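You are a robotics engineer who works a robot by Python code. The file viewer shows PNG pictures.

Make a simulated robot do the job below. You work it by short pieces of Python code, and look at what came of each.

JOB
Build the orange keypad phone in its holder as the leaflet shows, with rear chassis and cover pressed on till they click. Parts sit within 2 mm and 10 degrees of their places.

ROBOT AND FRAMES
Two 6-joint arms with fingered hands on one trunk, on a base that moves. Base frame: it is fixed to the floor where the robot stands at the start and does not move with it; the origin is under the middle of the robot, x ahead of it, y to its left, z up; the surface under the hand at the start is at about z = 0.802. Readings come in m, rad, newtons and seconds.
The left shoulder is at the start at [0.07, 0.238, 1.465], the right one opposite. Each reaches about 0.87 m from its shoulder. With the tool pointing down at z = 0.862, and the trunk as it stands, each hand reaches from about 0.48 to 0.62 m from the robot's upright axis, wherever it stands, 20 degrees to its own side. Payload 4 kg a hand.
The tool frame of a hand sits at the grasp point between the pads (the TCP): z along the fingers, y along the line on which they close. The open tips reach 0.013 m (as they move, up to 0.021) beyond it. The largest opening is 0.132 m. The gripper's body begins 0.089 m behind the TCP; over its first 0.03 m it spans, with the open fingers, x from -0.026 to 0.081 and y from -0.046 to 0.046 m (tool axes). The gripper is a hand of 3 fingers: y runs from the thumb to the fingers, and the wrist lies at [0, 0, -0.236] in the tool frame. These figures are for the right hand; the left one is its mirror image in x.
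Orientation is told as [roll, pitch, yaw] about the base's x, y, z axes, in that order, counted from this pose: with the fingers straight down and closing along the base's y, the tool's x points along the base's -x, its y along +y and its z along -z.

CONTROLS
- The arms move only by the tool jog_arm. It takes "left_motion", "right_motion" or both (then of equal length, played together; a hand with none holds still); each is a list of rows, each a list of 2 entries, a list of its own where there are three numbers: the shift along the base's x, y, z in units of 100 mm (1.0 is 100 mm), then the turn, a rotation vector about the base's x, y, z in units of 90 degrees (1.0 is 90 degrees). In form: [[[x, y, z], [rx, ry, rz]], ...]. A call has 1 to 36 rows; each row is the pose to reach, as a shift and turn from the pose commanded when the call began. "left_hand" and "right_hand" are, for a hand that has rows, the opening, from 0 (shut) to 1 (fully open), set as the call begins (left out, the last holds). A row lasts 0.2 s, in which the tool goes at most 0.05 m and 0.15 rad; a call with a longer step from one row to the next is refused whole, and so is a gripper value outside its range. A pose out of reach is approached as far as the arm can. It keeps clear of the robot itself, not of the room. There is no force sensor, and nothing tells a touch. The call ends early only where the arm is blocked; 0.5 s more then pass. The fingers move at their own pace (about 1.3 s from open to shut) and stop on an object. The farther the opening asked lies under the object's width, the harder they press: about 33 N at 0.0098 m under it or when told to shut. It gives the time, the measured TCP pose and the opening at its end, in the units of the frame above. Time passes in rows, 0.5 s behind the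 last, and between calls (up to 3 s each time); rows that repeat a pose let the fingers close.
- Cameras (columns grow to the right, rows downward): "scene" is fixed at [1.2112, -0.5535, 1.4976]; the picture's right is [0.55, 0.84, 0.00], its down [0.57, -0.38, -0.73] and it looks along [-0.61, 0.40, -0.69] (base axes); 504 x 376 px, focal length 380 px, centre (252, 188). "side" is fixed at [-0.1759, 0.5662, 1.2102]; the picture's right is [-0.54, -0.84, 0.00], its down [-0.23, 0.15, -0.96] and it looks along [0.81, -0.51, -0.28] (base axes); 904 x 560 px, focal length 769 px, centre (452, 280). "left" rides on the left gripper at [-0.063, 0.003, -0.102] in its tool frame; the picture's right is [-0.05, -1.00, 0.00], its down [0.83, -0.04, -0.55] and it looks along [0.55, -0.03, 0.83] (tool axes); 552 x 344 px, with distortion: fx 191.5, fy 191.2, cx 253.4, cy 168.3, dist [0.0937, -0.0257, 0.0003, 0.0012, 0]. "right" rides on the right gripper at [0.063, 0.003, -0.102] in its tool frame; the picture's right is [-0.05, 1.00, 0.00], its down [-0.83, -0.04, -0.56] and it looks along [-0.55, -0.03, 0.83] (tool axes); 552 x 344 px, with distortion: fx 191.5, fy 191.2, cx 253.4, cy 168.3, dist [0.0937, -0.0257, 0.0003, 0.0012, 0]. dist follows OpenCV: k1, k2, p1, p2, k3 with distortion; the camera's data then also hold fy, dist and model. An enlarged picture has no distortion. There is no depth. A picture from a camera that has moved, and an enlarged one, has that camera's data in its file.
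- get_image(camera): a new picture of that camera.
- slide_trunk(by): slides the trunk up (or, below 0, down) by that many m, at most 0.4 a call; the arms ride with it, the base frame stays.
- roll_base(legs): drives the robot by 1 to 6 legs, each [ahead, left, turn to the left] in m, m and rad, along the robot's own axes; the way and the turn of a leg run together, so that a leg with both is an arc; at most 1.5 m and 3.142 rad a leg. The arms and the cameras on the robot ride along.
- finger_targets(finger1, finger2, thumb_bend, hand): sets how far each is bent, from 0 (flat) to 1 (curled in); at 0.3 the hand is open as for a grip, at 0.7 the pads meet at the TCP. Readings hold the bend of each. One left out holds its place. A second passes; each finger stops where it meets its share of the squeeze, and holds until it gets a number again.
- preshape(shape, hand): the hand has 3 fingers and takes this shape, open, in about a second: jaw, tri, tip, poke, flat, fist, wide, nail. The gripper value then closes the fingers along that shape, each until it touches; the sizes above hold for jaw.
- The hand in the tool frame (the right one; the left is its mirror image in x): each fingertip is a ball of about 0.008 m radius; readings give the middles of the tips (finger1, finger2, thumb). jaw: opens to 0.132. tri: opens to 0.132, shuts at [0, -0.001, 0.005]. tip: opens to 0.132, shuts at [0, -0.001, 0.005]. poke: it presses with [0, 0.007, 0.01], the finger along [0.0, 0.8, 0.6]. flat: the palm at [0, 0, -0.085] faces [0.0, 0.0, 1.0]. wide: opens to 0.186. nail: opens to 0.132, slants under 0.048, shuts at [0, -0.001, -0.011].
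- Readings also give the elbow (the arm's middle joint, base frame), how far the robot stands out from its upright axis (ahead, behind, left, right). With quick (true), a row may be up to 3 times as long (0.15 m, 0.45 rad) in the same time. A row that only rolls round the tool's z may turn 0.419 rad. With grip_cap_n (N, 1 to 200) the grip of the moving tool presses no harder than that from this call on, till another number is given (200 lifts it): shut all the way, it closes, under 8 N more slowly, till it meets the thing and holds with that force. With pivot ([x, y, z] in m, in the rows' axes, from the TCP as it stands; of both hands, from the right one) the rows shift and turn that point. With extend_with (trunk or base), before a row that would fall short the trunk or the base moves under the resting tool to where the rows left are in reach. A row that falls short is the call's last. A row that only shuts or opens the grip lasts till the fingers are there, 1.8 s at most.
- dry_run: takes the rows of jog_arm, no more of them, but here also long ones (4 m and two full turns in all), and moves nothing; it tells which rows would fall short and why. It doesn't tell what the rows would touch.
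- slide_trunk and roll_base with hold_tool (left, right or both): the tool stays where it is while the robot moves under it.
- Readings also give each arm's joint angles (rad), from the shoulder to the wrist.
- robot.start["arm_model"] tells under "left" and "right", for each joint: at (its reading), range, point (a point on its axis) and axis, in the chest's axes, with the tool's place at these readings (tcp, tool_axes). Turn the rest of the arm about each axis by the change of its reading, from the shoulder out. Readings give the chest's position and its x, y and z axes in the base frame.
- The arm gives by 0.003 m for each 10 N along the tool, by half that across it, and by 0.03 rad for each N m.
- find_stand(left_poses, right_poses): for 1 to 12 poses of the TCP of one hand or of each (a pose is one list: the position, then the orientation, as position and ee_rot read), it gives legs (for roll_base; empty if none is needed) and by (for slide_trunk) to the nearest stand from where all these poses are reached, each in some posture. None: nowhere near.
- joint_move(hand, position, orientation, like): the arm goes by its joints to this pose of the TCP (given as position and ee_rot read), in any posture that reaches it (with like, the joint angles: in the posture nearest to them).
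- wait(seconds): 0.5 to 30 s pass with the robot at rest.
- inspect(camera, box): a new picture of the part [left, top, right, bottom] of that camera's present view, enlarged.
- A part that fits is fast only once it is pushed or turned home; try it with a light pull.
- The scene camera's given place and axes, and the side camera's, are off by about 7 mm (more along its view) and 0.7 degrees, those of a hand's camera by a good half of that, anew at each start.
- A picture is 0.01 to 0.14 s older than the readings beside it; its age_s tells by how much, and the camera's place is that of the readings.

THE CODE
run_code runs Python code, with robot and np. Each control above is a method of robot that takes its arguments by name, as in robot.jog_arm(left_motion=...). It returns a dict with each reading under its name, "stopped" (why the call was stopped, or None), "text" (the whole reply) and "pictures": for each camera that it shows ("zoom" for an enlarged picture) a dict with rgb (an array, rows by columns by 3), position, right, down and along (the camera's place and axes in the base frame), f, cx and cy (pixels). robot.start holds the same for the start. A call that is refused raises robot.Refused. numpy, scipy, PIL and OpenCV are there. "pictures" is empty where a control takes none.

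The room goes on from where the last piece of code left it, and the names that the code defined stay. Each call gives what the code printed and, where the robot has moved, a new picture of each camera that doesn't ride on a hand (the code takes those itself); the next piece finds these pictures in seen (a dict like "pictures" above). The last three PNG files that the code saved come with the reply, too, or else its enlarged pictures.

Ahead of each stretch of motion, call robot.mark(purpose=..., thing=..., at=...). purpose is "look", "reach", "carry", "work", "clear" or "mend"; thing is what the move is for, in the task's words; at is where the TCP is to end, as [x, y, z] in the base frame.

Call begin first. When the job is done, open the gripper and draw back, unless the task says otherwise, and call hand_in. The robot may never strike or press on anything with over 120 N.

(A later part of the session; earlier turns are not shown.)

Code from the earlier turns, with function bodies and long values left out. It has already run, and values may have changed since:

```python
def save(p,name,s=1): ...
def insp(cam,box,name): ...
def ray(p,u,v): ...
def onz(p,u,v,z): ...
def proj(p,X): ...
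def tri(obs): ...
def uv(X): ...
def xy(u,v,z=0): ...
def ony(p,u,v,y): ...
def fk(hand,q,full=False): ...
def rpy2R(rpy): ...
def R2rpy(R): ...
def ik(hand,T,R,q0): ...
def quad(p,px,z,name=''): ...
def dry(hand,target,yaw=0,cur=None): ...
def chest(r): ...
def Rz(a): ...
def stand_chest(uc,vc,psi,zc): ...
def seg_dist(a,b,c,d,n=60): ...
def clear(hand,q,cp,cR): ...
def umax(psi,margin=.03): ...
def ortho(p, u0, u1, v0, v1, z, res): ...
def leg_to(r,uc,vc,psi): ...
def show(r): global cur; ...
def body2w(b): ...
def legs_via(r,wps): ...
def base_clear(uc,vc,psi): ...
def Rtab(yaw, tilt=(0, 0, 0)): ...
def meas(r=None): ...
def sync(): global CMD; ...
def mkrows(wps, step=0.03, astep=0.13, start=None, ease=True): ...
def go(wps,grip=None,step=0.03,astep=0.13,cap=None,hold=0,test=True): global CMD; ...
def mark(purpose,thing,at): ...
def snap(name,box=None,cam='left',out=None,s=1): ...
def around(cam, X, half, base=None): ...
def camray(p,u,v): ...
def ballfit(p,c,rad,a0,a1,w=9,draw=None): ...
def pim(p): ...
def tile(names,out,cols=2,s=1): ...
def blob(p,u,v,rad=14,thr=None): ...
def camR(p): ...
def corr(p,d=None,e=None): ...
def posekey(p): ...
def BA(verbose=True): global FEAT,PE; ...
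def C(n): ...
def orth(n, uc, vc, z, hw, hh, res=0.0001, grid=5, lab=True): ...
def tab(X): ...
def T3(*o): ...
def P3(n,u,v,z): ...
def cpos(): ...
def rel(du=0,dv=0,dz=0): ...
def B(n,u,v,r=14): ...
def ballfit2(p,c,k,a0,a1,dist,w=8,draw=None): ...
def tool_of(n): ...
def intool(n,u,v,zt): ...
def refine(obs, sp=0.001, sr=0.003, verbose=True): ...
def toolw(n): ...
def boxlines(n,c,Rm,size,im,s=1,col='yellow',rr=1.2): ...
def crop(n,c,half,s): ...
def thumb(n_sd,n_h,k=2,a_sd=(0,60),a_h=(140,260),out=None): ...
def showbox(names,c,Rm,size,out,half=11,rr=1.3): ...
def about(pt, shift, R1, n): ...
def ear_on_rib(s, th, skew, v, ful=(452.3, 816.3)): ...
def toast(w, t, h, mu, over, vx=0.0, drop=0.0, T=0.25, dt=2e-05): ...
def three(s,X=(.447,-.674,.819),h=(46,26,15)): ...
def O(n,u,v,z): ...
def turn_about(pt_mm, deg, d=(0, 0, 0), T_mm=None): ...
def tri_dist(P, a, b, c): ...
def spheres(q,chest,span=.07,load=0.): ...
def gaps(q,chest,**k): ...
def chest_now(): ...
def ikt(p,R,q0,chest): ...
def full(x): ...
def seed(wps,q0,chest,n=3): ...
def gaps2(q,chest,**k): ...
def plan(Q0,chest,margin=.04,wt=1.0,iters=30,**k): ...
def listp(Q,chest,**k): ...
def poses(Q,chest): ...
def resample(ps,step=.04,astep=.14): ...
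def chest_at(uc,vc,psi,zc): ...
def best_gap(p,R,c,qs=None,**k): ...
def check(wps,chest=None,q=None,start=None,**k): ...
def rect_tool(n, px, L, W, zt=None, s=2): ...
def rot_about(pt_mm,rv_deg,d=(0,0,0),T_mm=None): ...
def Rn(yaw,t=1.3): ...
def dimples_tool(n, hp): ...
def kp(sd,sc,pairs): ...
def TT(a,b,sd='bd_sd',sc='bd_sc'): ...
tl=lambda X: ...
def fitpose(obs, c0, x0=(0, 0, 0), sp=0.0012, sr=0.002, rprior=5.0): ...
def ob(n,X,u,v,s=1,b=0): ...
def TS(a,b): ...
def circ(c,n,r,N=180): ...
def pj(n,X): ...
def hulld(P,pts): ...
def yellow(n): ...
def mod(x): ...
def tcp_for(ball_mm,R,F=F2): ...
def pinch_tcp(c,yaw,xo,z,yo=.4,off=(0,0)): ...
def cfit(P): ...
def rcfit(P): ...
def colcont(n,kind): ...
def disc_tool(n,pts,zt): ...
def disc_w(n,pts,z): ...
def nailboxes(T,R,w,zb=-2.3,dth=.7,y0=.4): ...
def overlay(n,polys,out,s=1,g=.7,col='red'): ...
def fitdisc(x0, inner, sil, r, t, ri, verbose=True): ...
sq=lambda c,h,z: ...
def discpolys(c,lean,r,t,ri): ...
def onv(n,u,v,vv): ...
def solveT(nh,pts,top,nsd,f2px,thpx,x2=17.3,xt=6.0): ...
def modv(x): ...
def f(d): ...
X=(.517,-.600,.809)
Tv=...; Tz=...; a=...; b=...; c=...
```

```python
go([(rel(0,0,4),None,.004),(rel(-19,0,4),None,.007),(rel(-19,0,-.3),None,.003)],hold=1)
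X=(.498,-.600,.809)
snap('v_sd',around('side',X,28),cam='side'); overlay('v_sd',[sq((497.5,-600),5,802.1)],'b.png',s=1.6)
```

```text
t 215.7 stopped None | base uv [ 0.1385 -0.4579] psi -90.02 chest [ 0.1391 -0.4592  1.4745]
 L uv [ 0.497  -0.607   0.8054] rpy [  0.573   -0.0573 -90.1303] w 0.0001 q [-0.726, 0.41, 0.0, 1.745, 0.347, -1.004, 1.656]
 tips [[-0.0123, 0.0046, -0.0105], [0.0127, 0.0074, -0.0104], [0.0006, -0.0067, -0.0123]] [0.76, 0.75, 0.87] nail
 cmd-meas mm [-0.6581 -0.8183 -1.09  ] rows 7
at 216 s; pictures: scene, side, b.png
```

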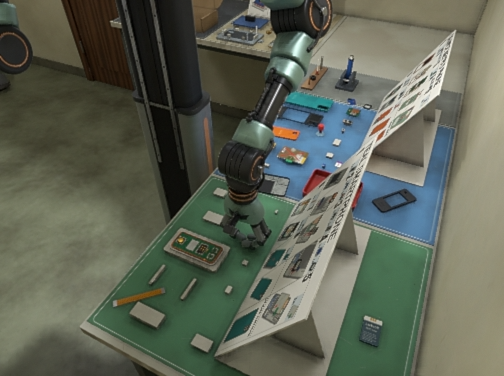

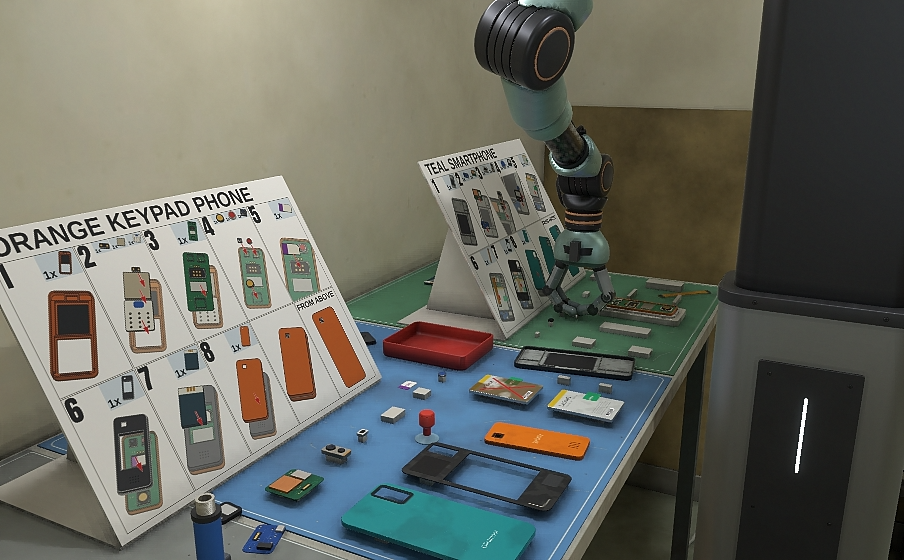

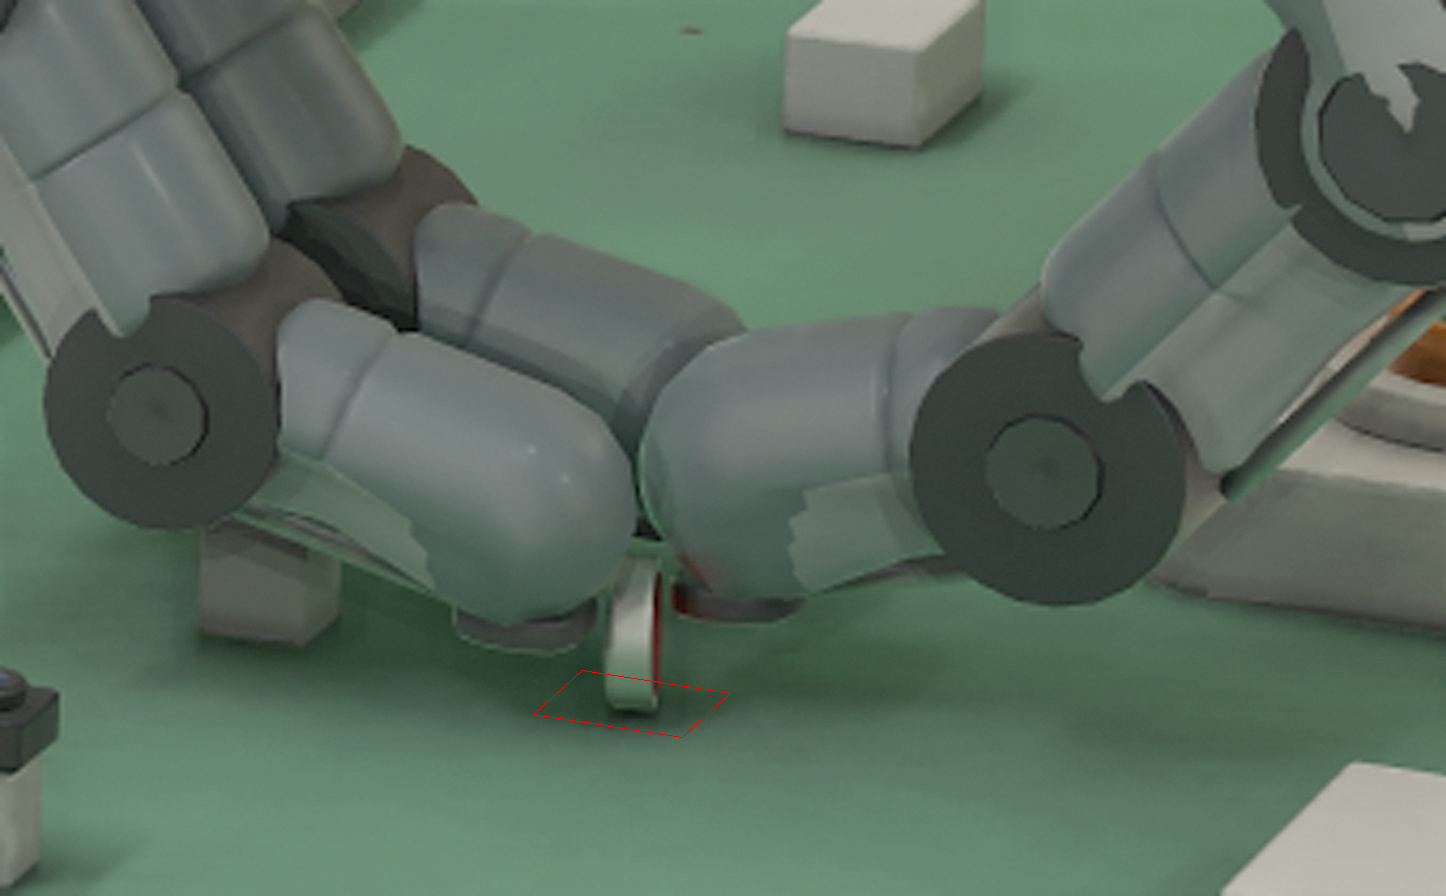

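```python
go([(rel(0,1,4),None,.005),(rel(-1,26,4),None,.009),(rel(-1,26.3,0),None,.003)],hold=1)
X=(.498,-.574,.809)
snap('v_sd',around('side',X,28),cam='side'); overlay('v_sd',[sq((496.5,-573.7),5,802.1)],'b.png',s=1.6)
```

```text
t 217.3 stopped None | base uv [ 0.1385 -0.4579] psi -90.02 chest [ 0.1391 -0.459   1.4745]
 L uv [ 0.4958 -0.5803  0.8052] rpy [  0.573   -0.0573 -90.1303] w 0.0001 q [-0.794, 0.414, 0.0, 1.761, 0.34, -0.949, 1.669]
 tips [[-0.0123, 0.0046, -0.0105], [0.0127, 0.0074, -0.0104], [0.0006, -0.0067, -0.0123]] [0.76, 0.75, 0.87] nail
 cmd-meas mm [-0.4938 -1.2309 -0.89  ] rows 7
at 217 s; pictures: scene, side, b.png
```

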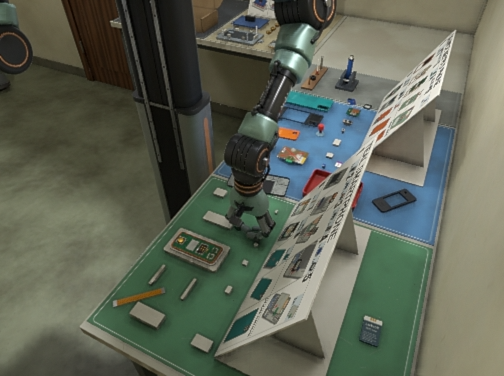

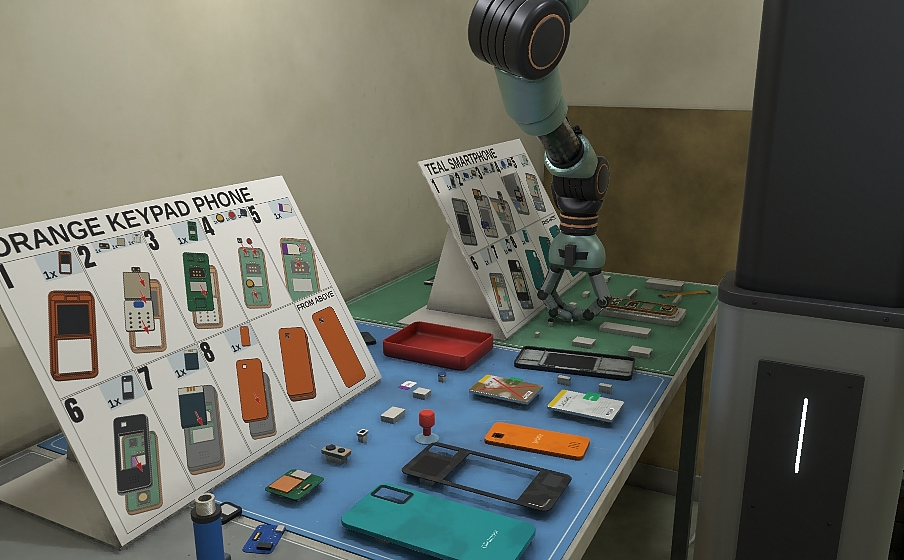

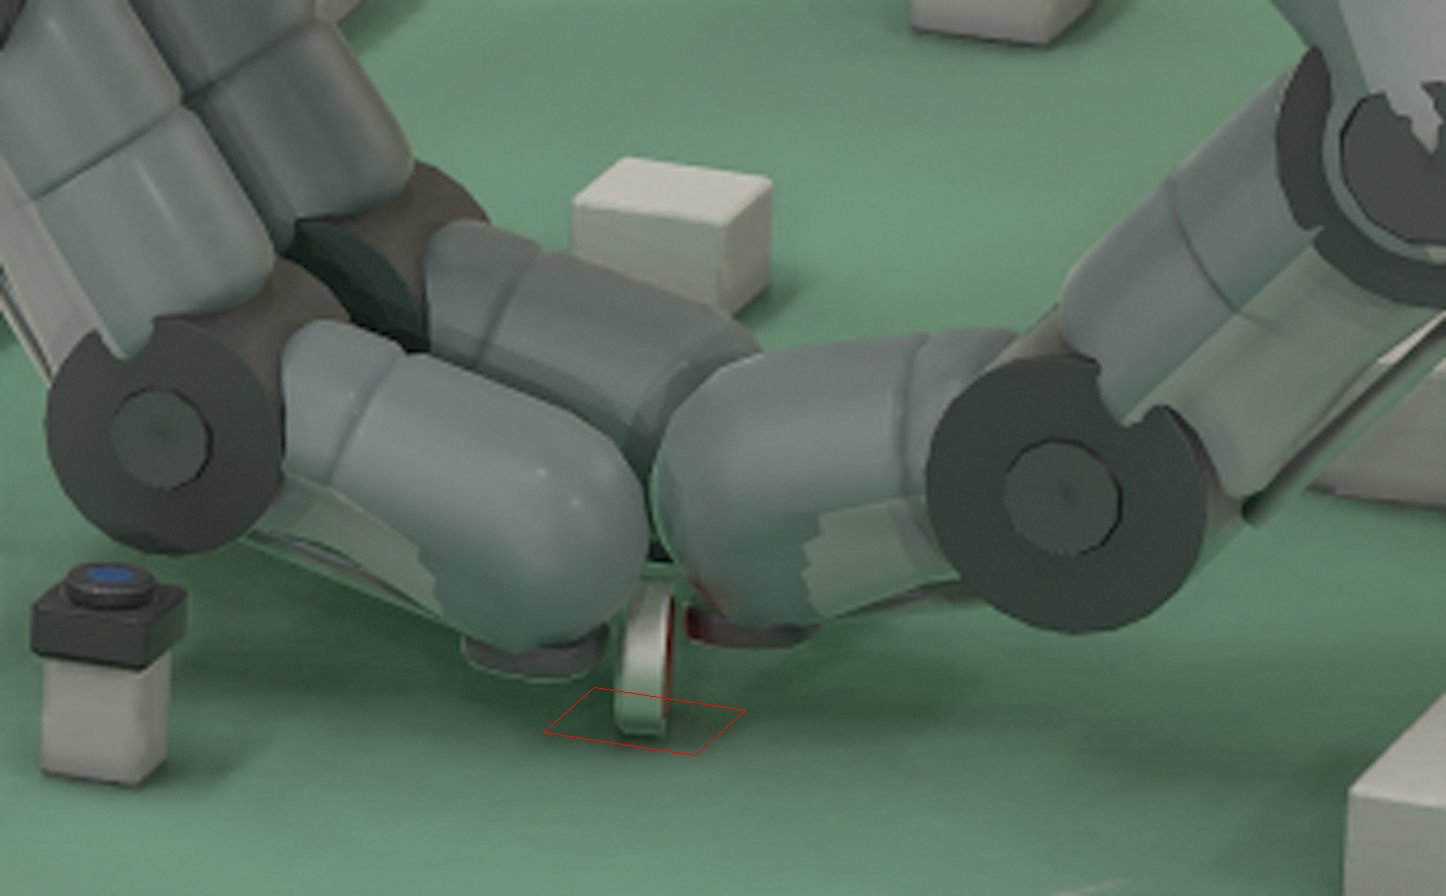

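```python
go([(rel(5,1,0),None,.005),(rel(12,1.5,0),None,.0025)],grip=.085,hold=1)
X=(.503,-.574,.806)
snap('v_sd',around('side',X,28),cam='side'); overlay('v_sd',[],'b.png',s=1.6)
snap('v_h',around('left',X,40),out='a.png',s=2)
```

```text
t 218.6 stopped None | base uv [ 0.1385 -0.4579] psi -90.02 chest [ 0.1393 -0.459   1.4745]
 L uv [ 0.5065 -0.5787  0.8044] rpy [  0.573   -0.0573 -90.1303] w 0.0102 q [-0.801, 0.454, 0.0, 1.747, 0.375, -0.929, 1.672]
 tips [[-0.0125, 0.0125, -0.0116], [0.0126, 0.0141, -0.0097], [-0.0001, -0.0142, -0.0116]] [0.72, 0.72, 0.57] nail
 cmd-meas mm [ 0.8145 -1.308  -0.09  ] rows 6
at 219 s; pictures: scene, side, b.png, a.png
```

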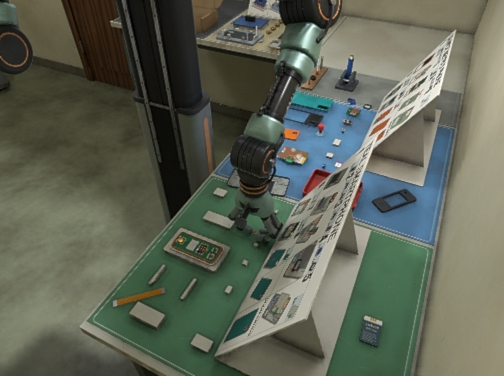

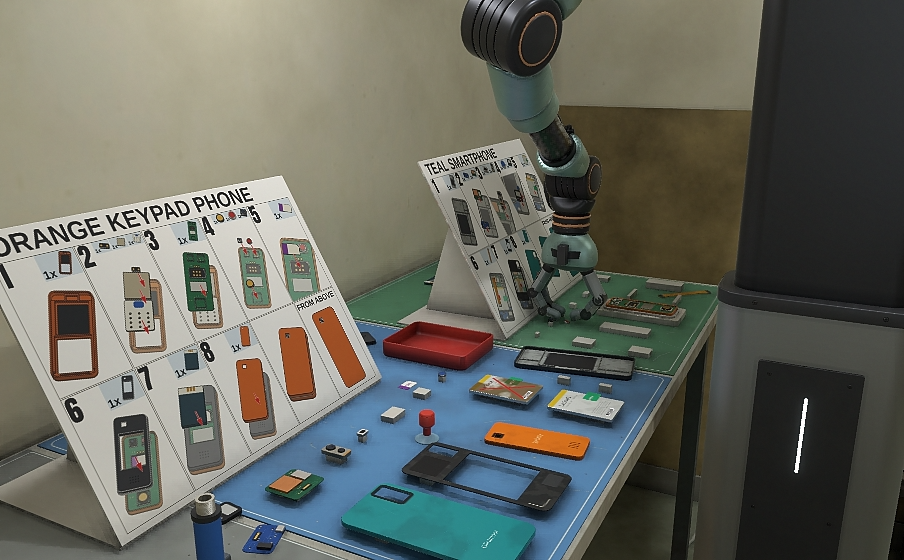

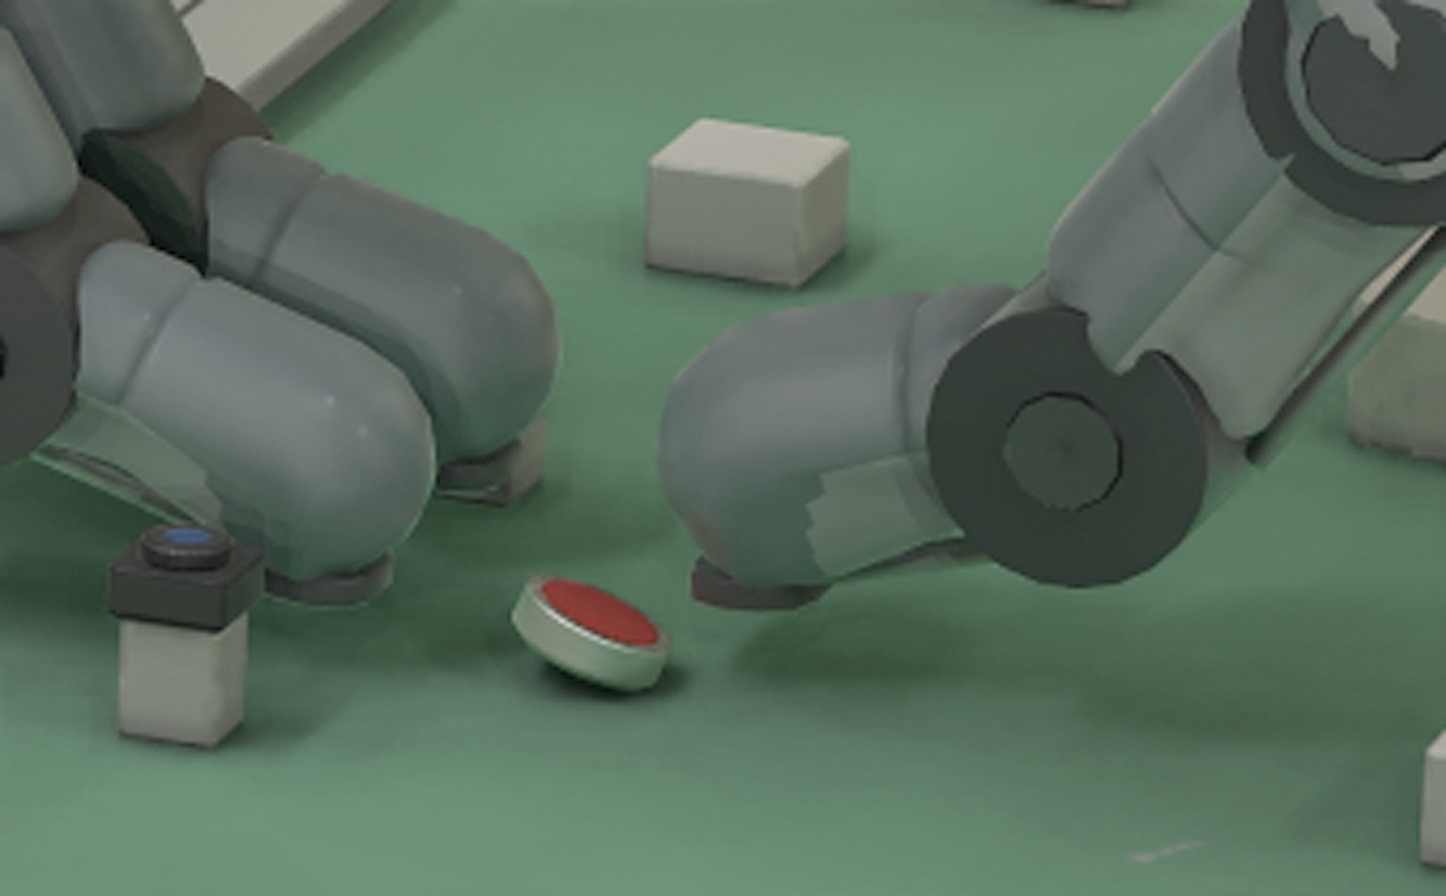

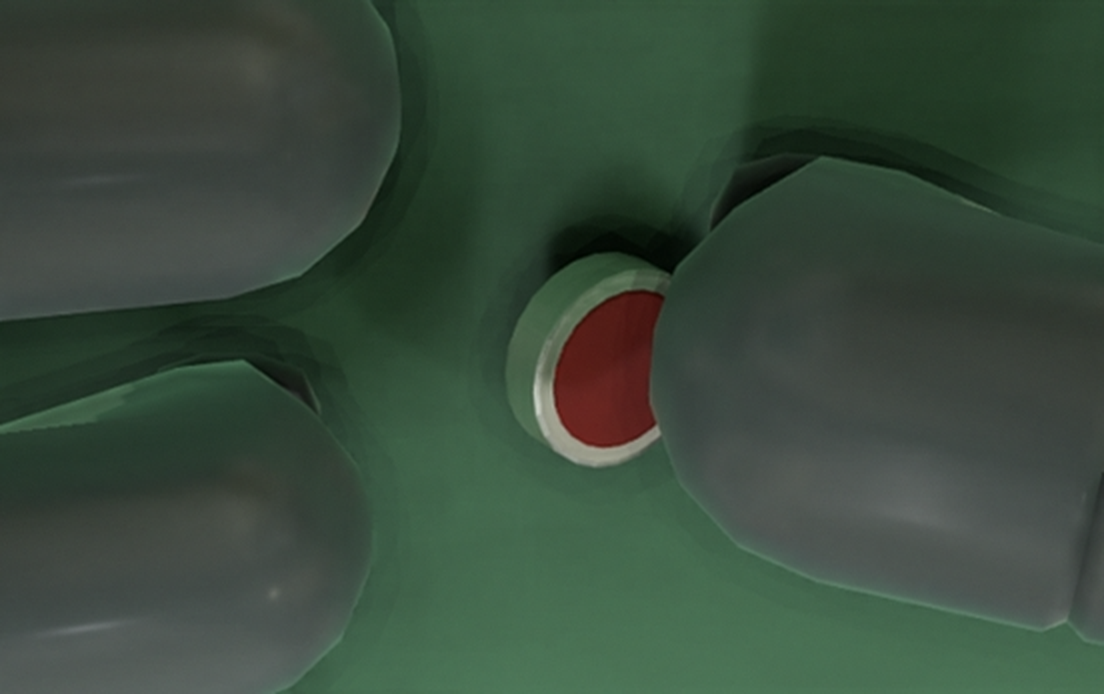

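```python
snap('v_sd',around('side',X,28),cam='side'); overlay('v_sd',[],'b.png',s=1.6)
snap('v_h',around('left',X,40),out='a.png',s=2)
```

```text
at 219 s; pictures: b.png, a.png
```

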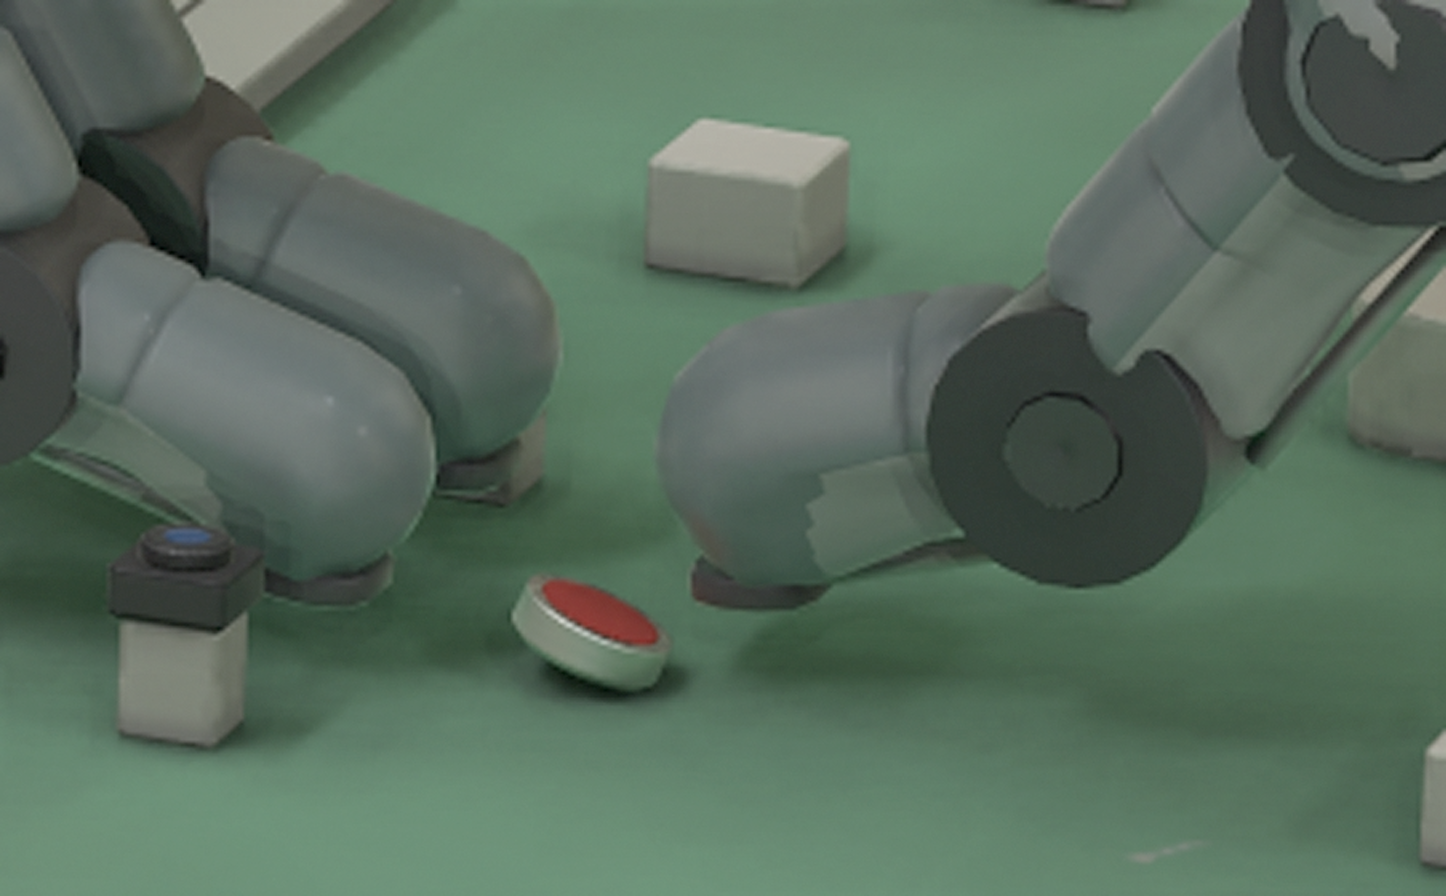

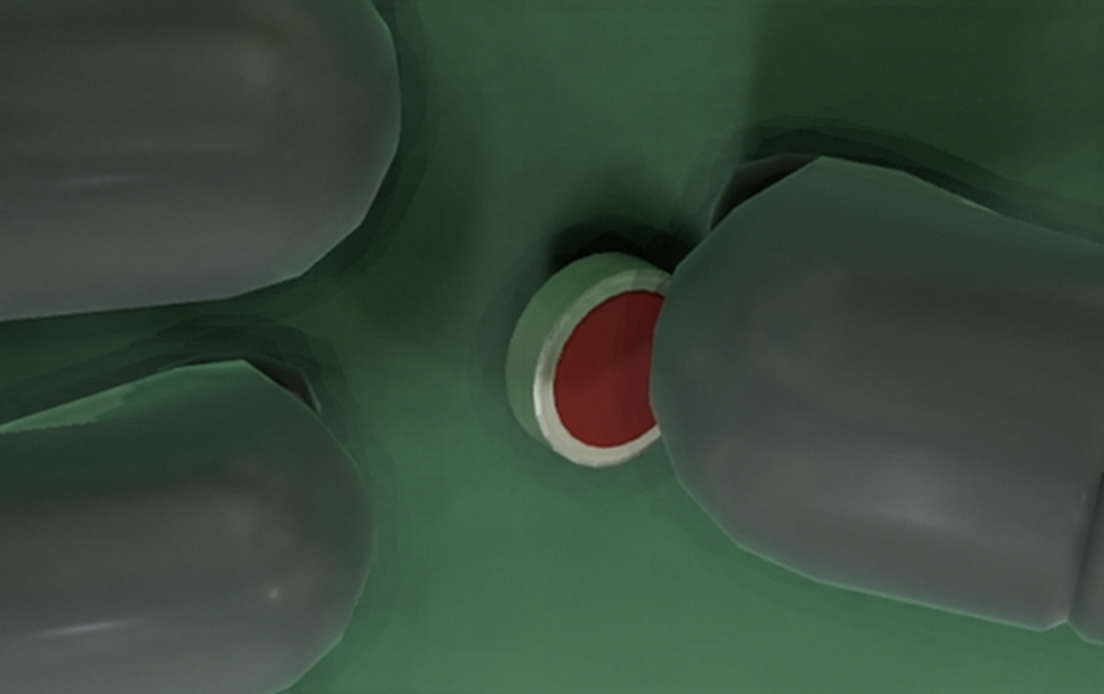

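```python
go([(rel(-3,-.8,0),None),(rel(-4.8,-1.3,-1.8),None)],hold=1)
snap('v_sd',around('side',X,28),cam='side'); overlay('v_sd',[],'b.png',s=1.6)
snap('v_h',around('left',X,40),out='a.png',s=2)
rr=colcont('v_sd','r'); print(disc_w('v_sd',rr,805.1))
re=colcont('v_h','r')
for zt in (-2,-1,0): print(zt,disc_tool('v_h',re,zt))
```

```text
t 219.4 stopped None | base uv [ 0.1385 -0.4579] psi -90.02 chest [ 0.139  -0.4591  1.4745]
 L uv [ 0.5022 -0.5796  0.8034] rpy [  0.573   -0.0573 -90.1303] w 0.0102 q [-0.792, 0.431, 0.0, 1.744, 0.36, -0.937, 1.665]
 tips [[-0.0125, 0.0125, -0.0116], [0.0126, 0.0141, -0.0097], [-0.0001, -0.0142, -0.0116]] [0.72, 0.72, 0.57] nail
 cmd-meas mm [ 0.3312 -1.7917 -0.89  ] rows 3
(array([ 505.15, -570.23]), np.float64(7.92))
-2 (array([7.68, 1.71]), np.float64(7.61))
-1 (array([8.38, 1.68]), np.float64(7.69))
0 (array([9.07, 1.64]), np.float64(7.76))
at 219 s; pictures: scene, side, b.png, a.png
```

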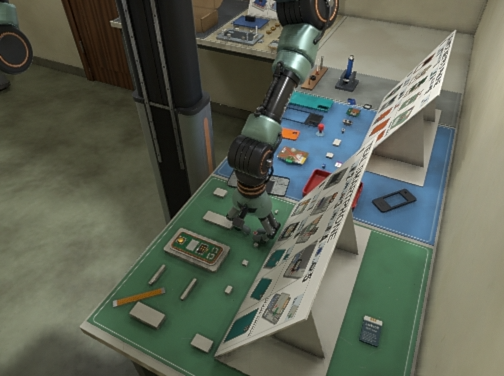

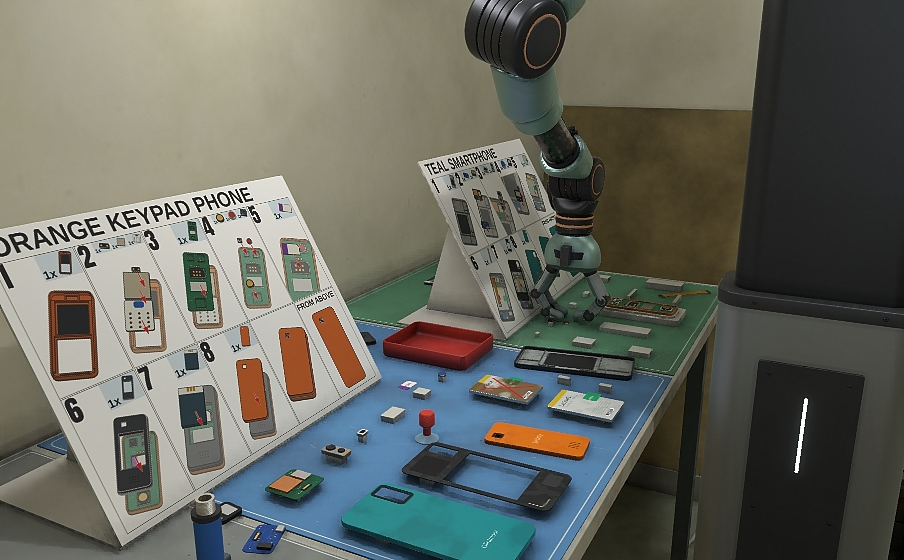

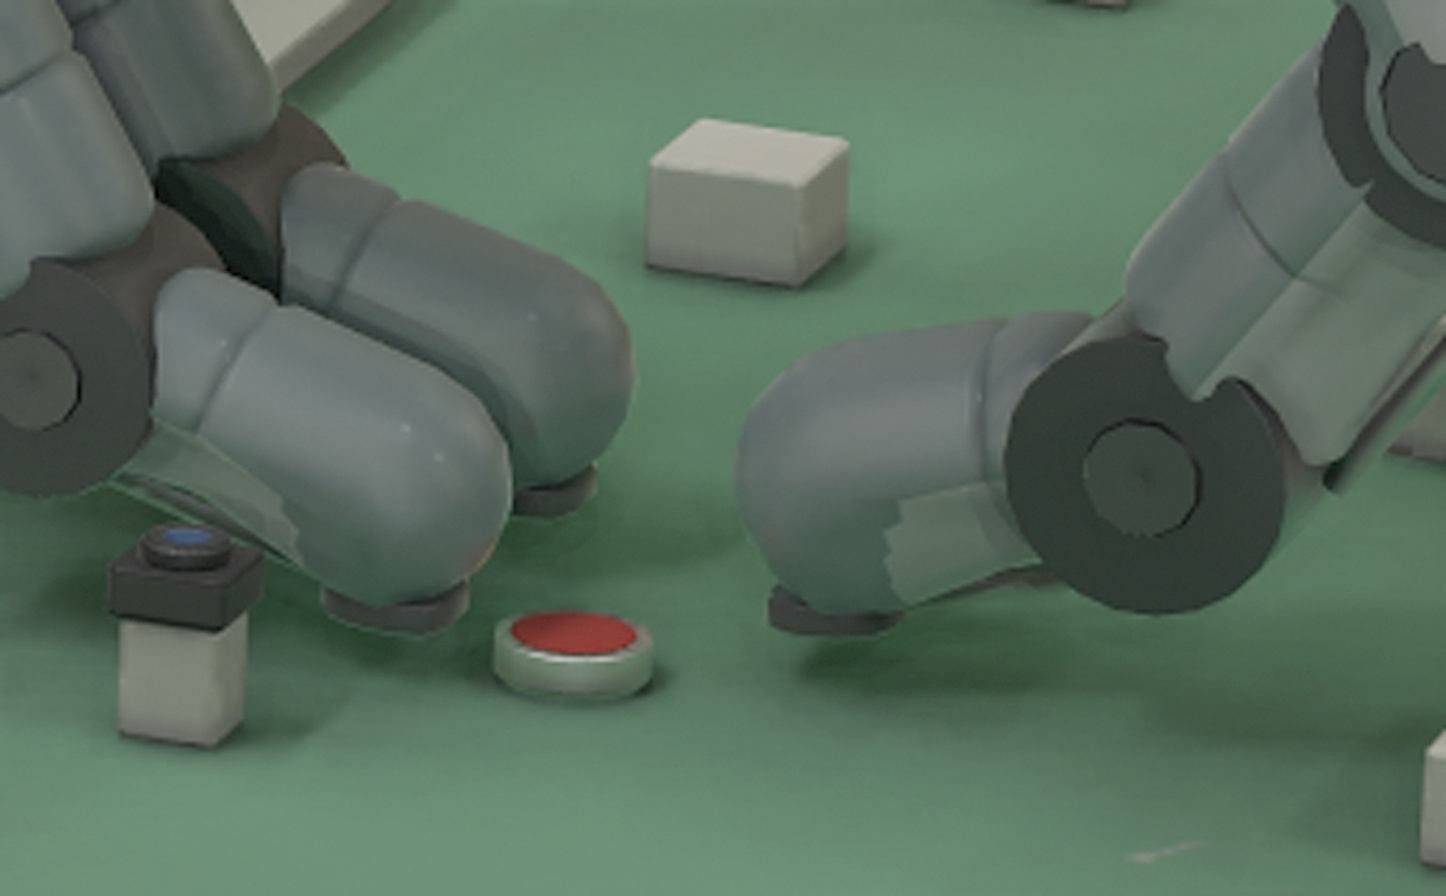

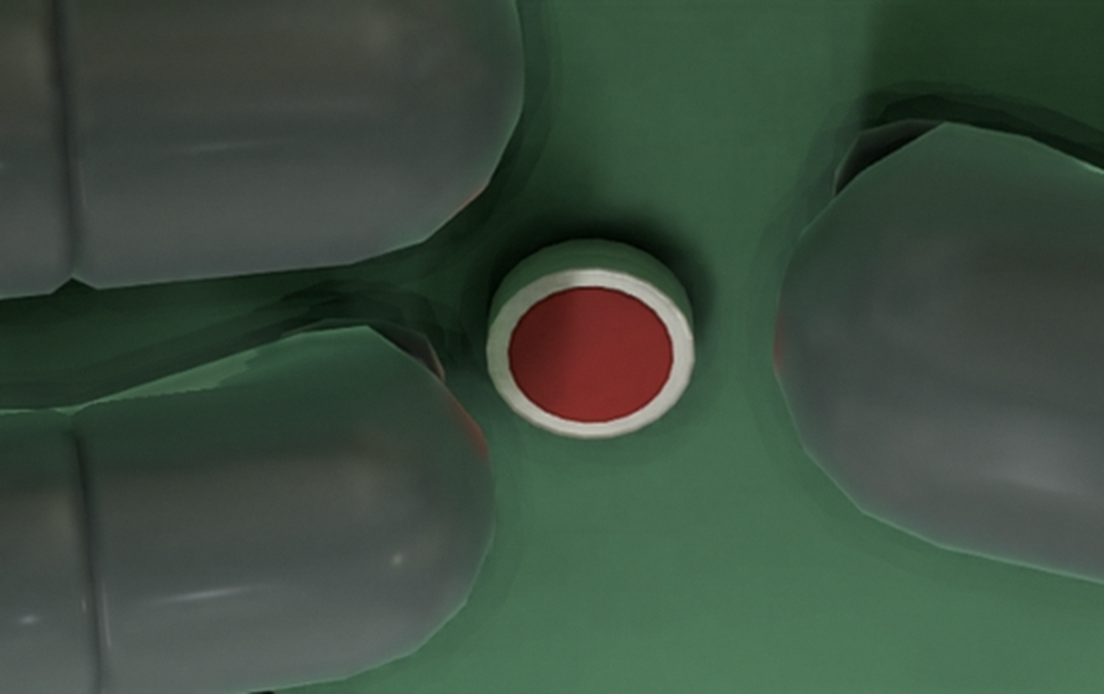

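```python
solveT('v_h',re,[505.15,-570.5,805.1],'v_sd',(400/1.6,634/1.6),(830/1.6,637/1.6))
solveT('v_h',re,[505.15,-571.2,804.9],'v_sd',(400/1.6,634/1.6),(830/1.6,637/1.6))
```

```text
part in tool [8.34 1.68] zt -1.06 D 7.68 nail bottoms [ 513.84 -561.54  806.35] [ 489.29 -572.84  806.55] TCP z 804.05
part in tool [8.31 1.68] zt -1.09 D 7.68 nail bottoms [ 514.06 -562.21  806.11] [ 489.5  -573.51  806.31] TCP z 803.81
at 219 s; pictures: none, as the robot has not moved
```

```python
mark('reach','red vibrator',rel(1.2,2.1,-4))
go([(rel(1.2,2.1,-.8),None),(rel(1.2,2.1,-3.9),None)],hold=1)
snap('v_sd',around('side',X,28),cam='side'); overlay('v_sd',[],'b.png',s=1.6)
snap('v_h',around('left',X,40),out='a.png',s=2)
re=colcont('v_h','r')
for zt in (-5.5,-5,-4.5): print(zt,disc_tool('v_h',re,zt))
```

```text
t 220.3 stopped None | base uv [ 0.1385 -0.4579] psi -90.02 chest [ 0.139  -0.4591  1.4745]
 L uv [ 0.5049 -0.5784  0.7996] rpy [  0.573   -0.0573 -90.1303] w 0.0106 q [-0.787, 0.429, 0.0, 1.728, 0.363, -0.925, 1.656]
 tips [[-0.0125, 0.0125, -0.0116], [0.0126, 0.0141, -0.0097], [-0.0001, -0.0142, -0.0116]] [0.72, 0.72, 0.57] nail
 cmd-meas mm [-1.1029 -0.8061 -0.99  ] rows 3
-5.5 (array([6.81, 1.03]), np.float64(7.7))
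-5 (array([7.17, 1.01]), np.float64(7.74))
-4.5 (array([7.52, 0.98]), np.float64(7.77))
at 220 s; pictures: scene, side, b.png, a.png
```

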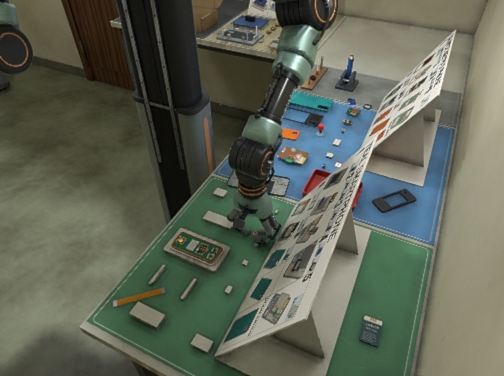

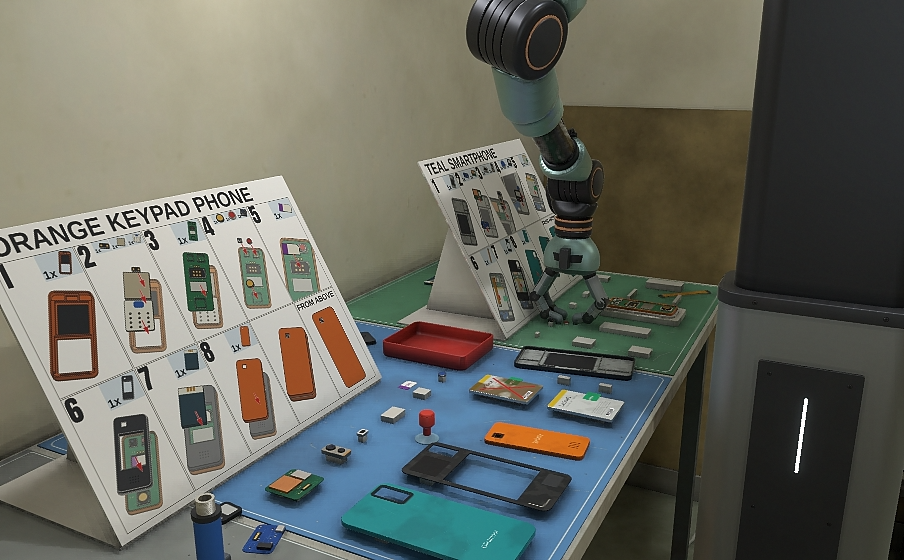

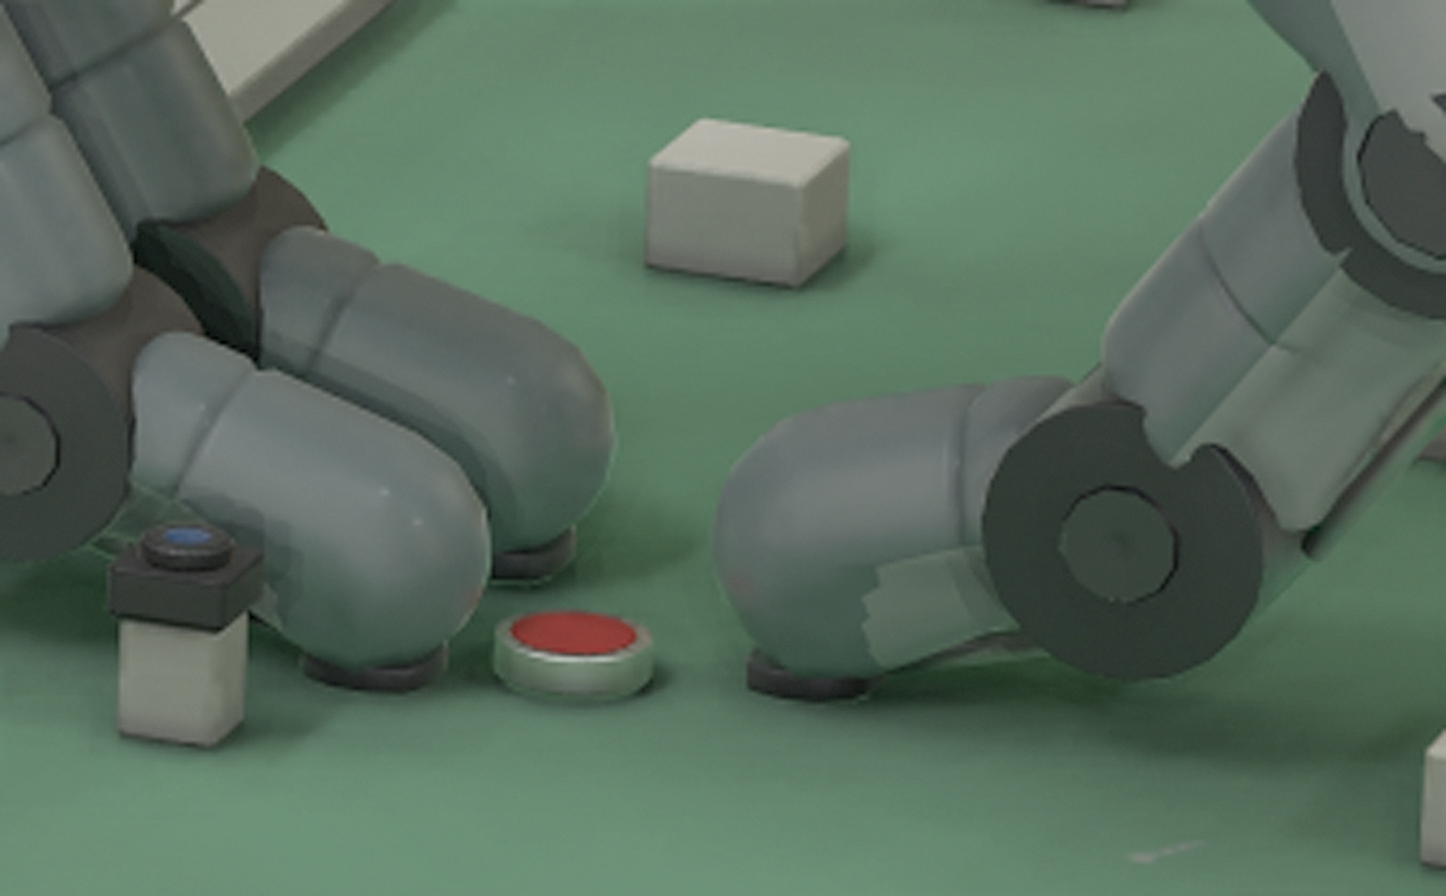

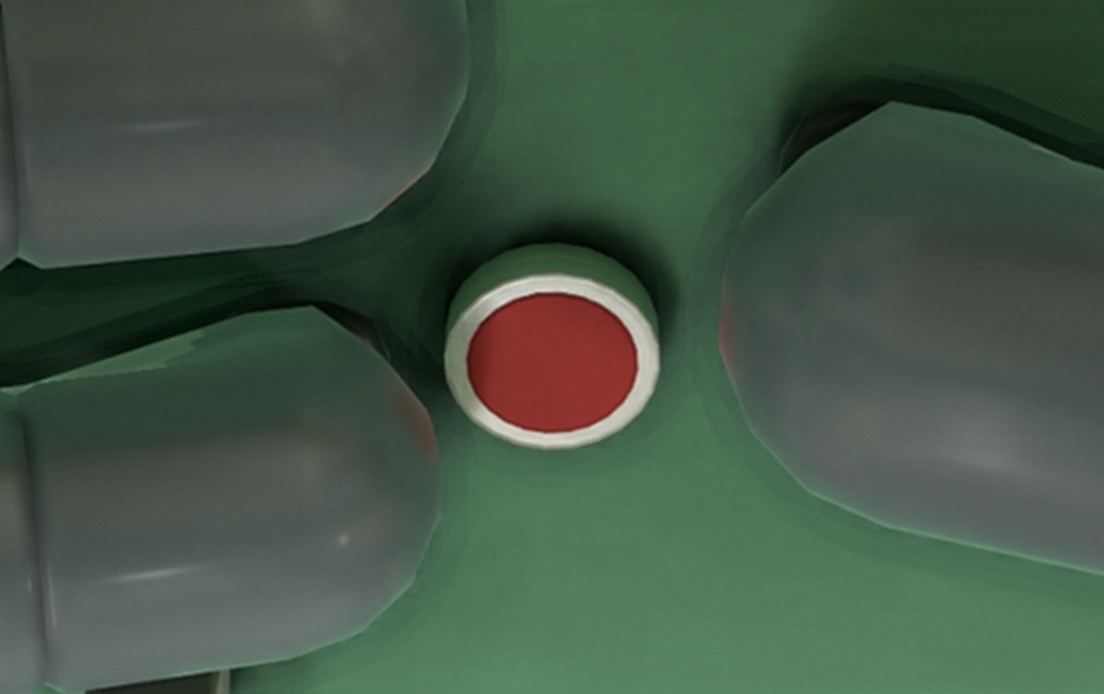

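```python
go([(rel(.6,1.35,0),None)],hold=1)
snap('v_sd',around('side',X,28),cam='side'); overlay('v_sd',[],'b.png',s=1.6)
snap('v_h',around('left',X,40),out='a.png',s=2)
re=colcont('v_h','r')
for zt in (-5.5,-5,-4.5): print(zt,disc_tool('v_h',re,zt))
```

```text
t 220.7 stopped None | base uv [ 0.1385 -0.4579] psi -90.02 chest [ 0.1391 -0.4591  1.4744]
 L uv [ 0.5044 -0.5764  0.8001] rpy [  0.573   -0.0573 -90.1303] w 0.0107 q [-0.792, 0.431, 0.0, 1.728, 0.363, -0.923, 1.658]
 tips [[-0.0125, 0.0125, -0.0116], [0.0116, 0.0144, -0.0112], [-0.0001, -0.0142, -0.0116]] [0.72, 0.72, 0.57] nail
 cmd-meas mm [-0.0614 -1.4598 -1.49  ] rows 2
-5.5 (array([6.07, 0.81]), np.float64(7.7))
-5 (array([6.42, 0.78]), np.float64(7.74))
-4.5 (array([6.77, 0.76]), np.float64(7.77))
at 221 s; pictures: scene, side, b.png, a.png
```

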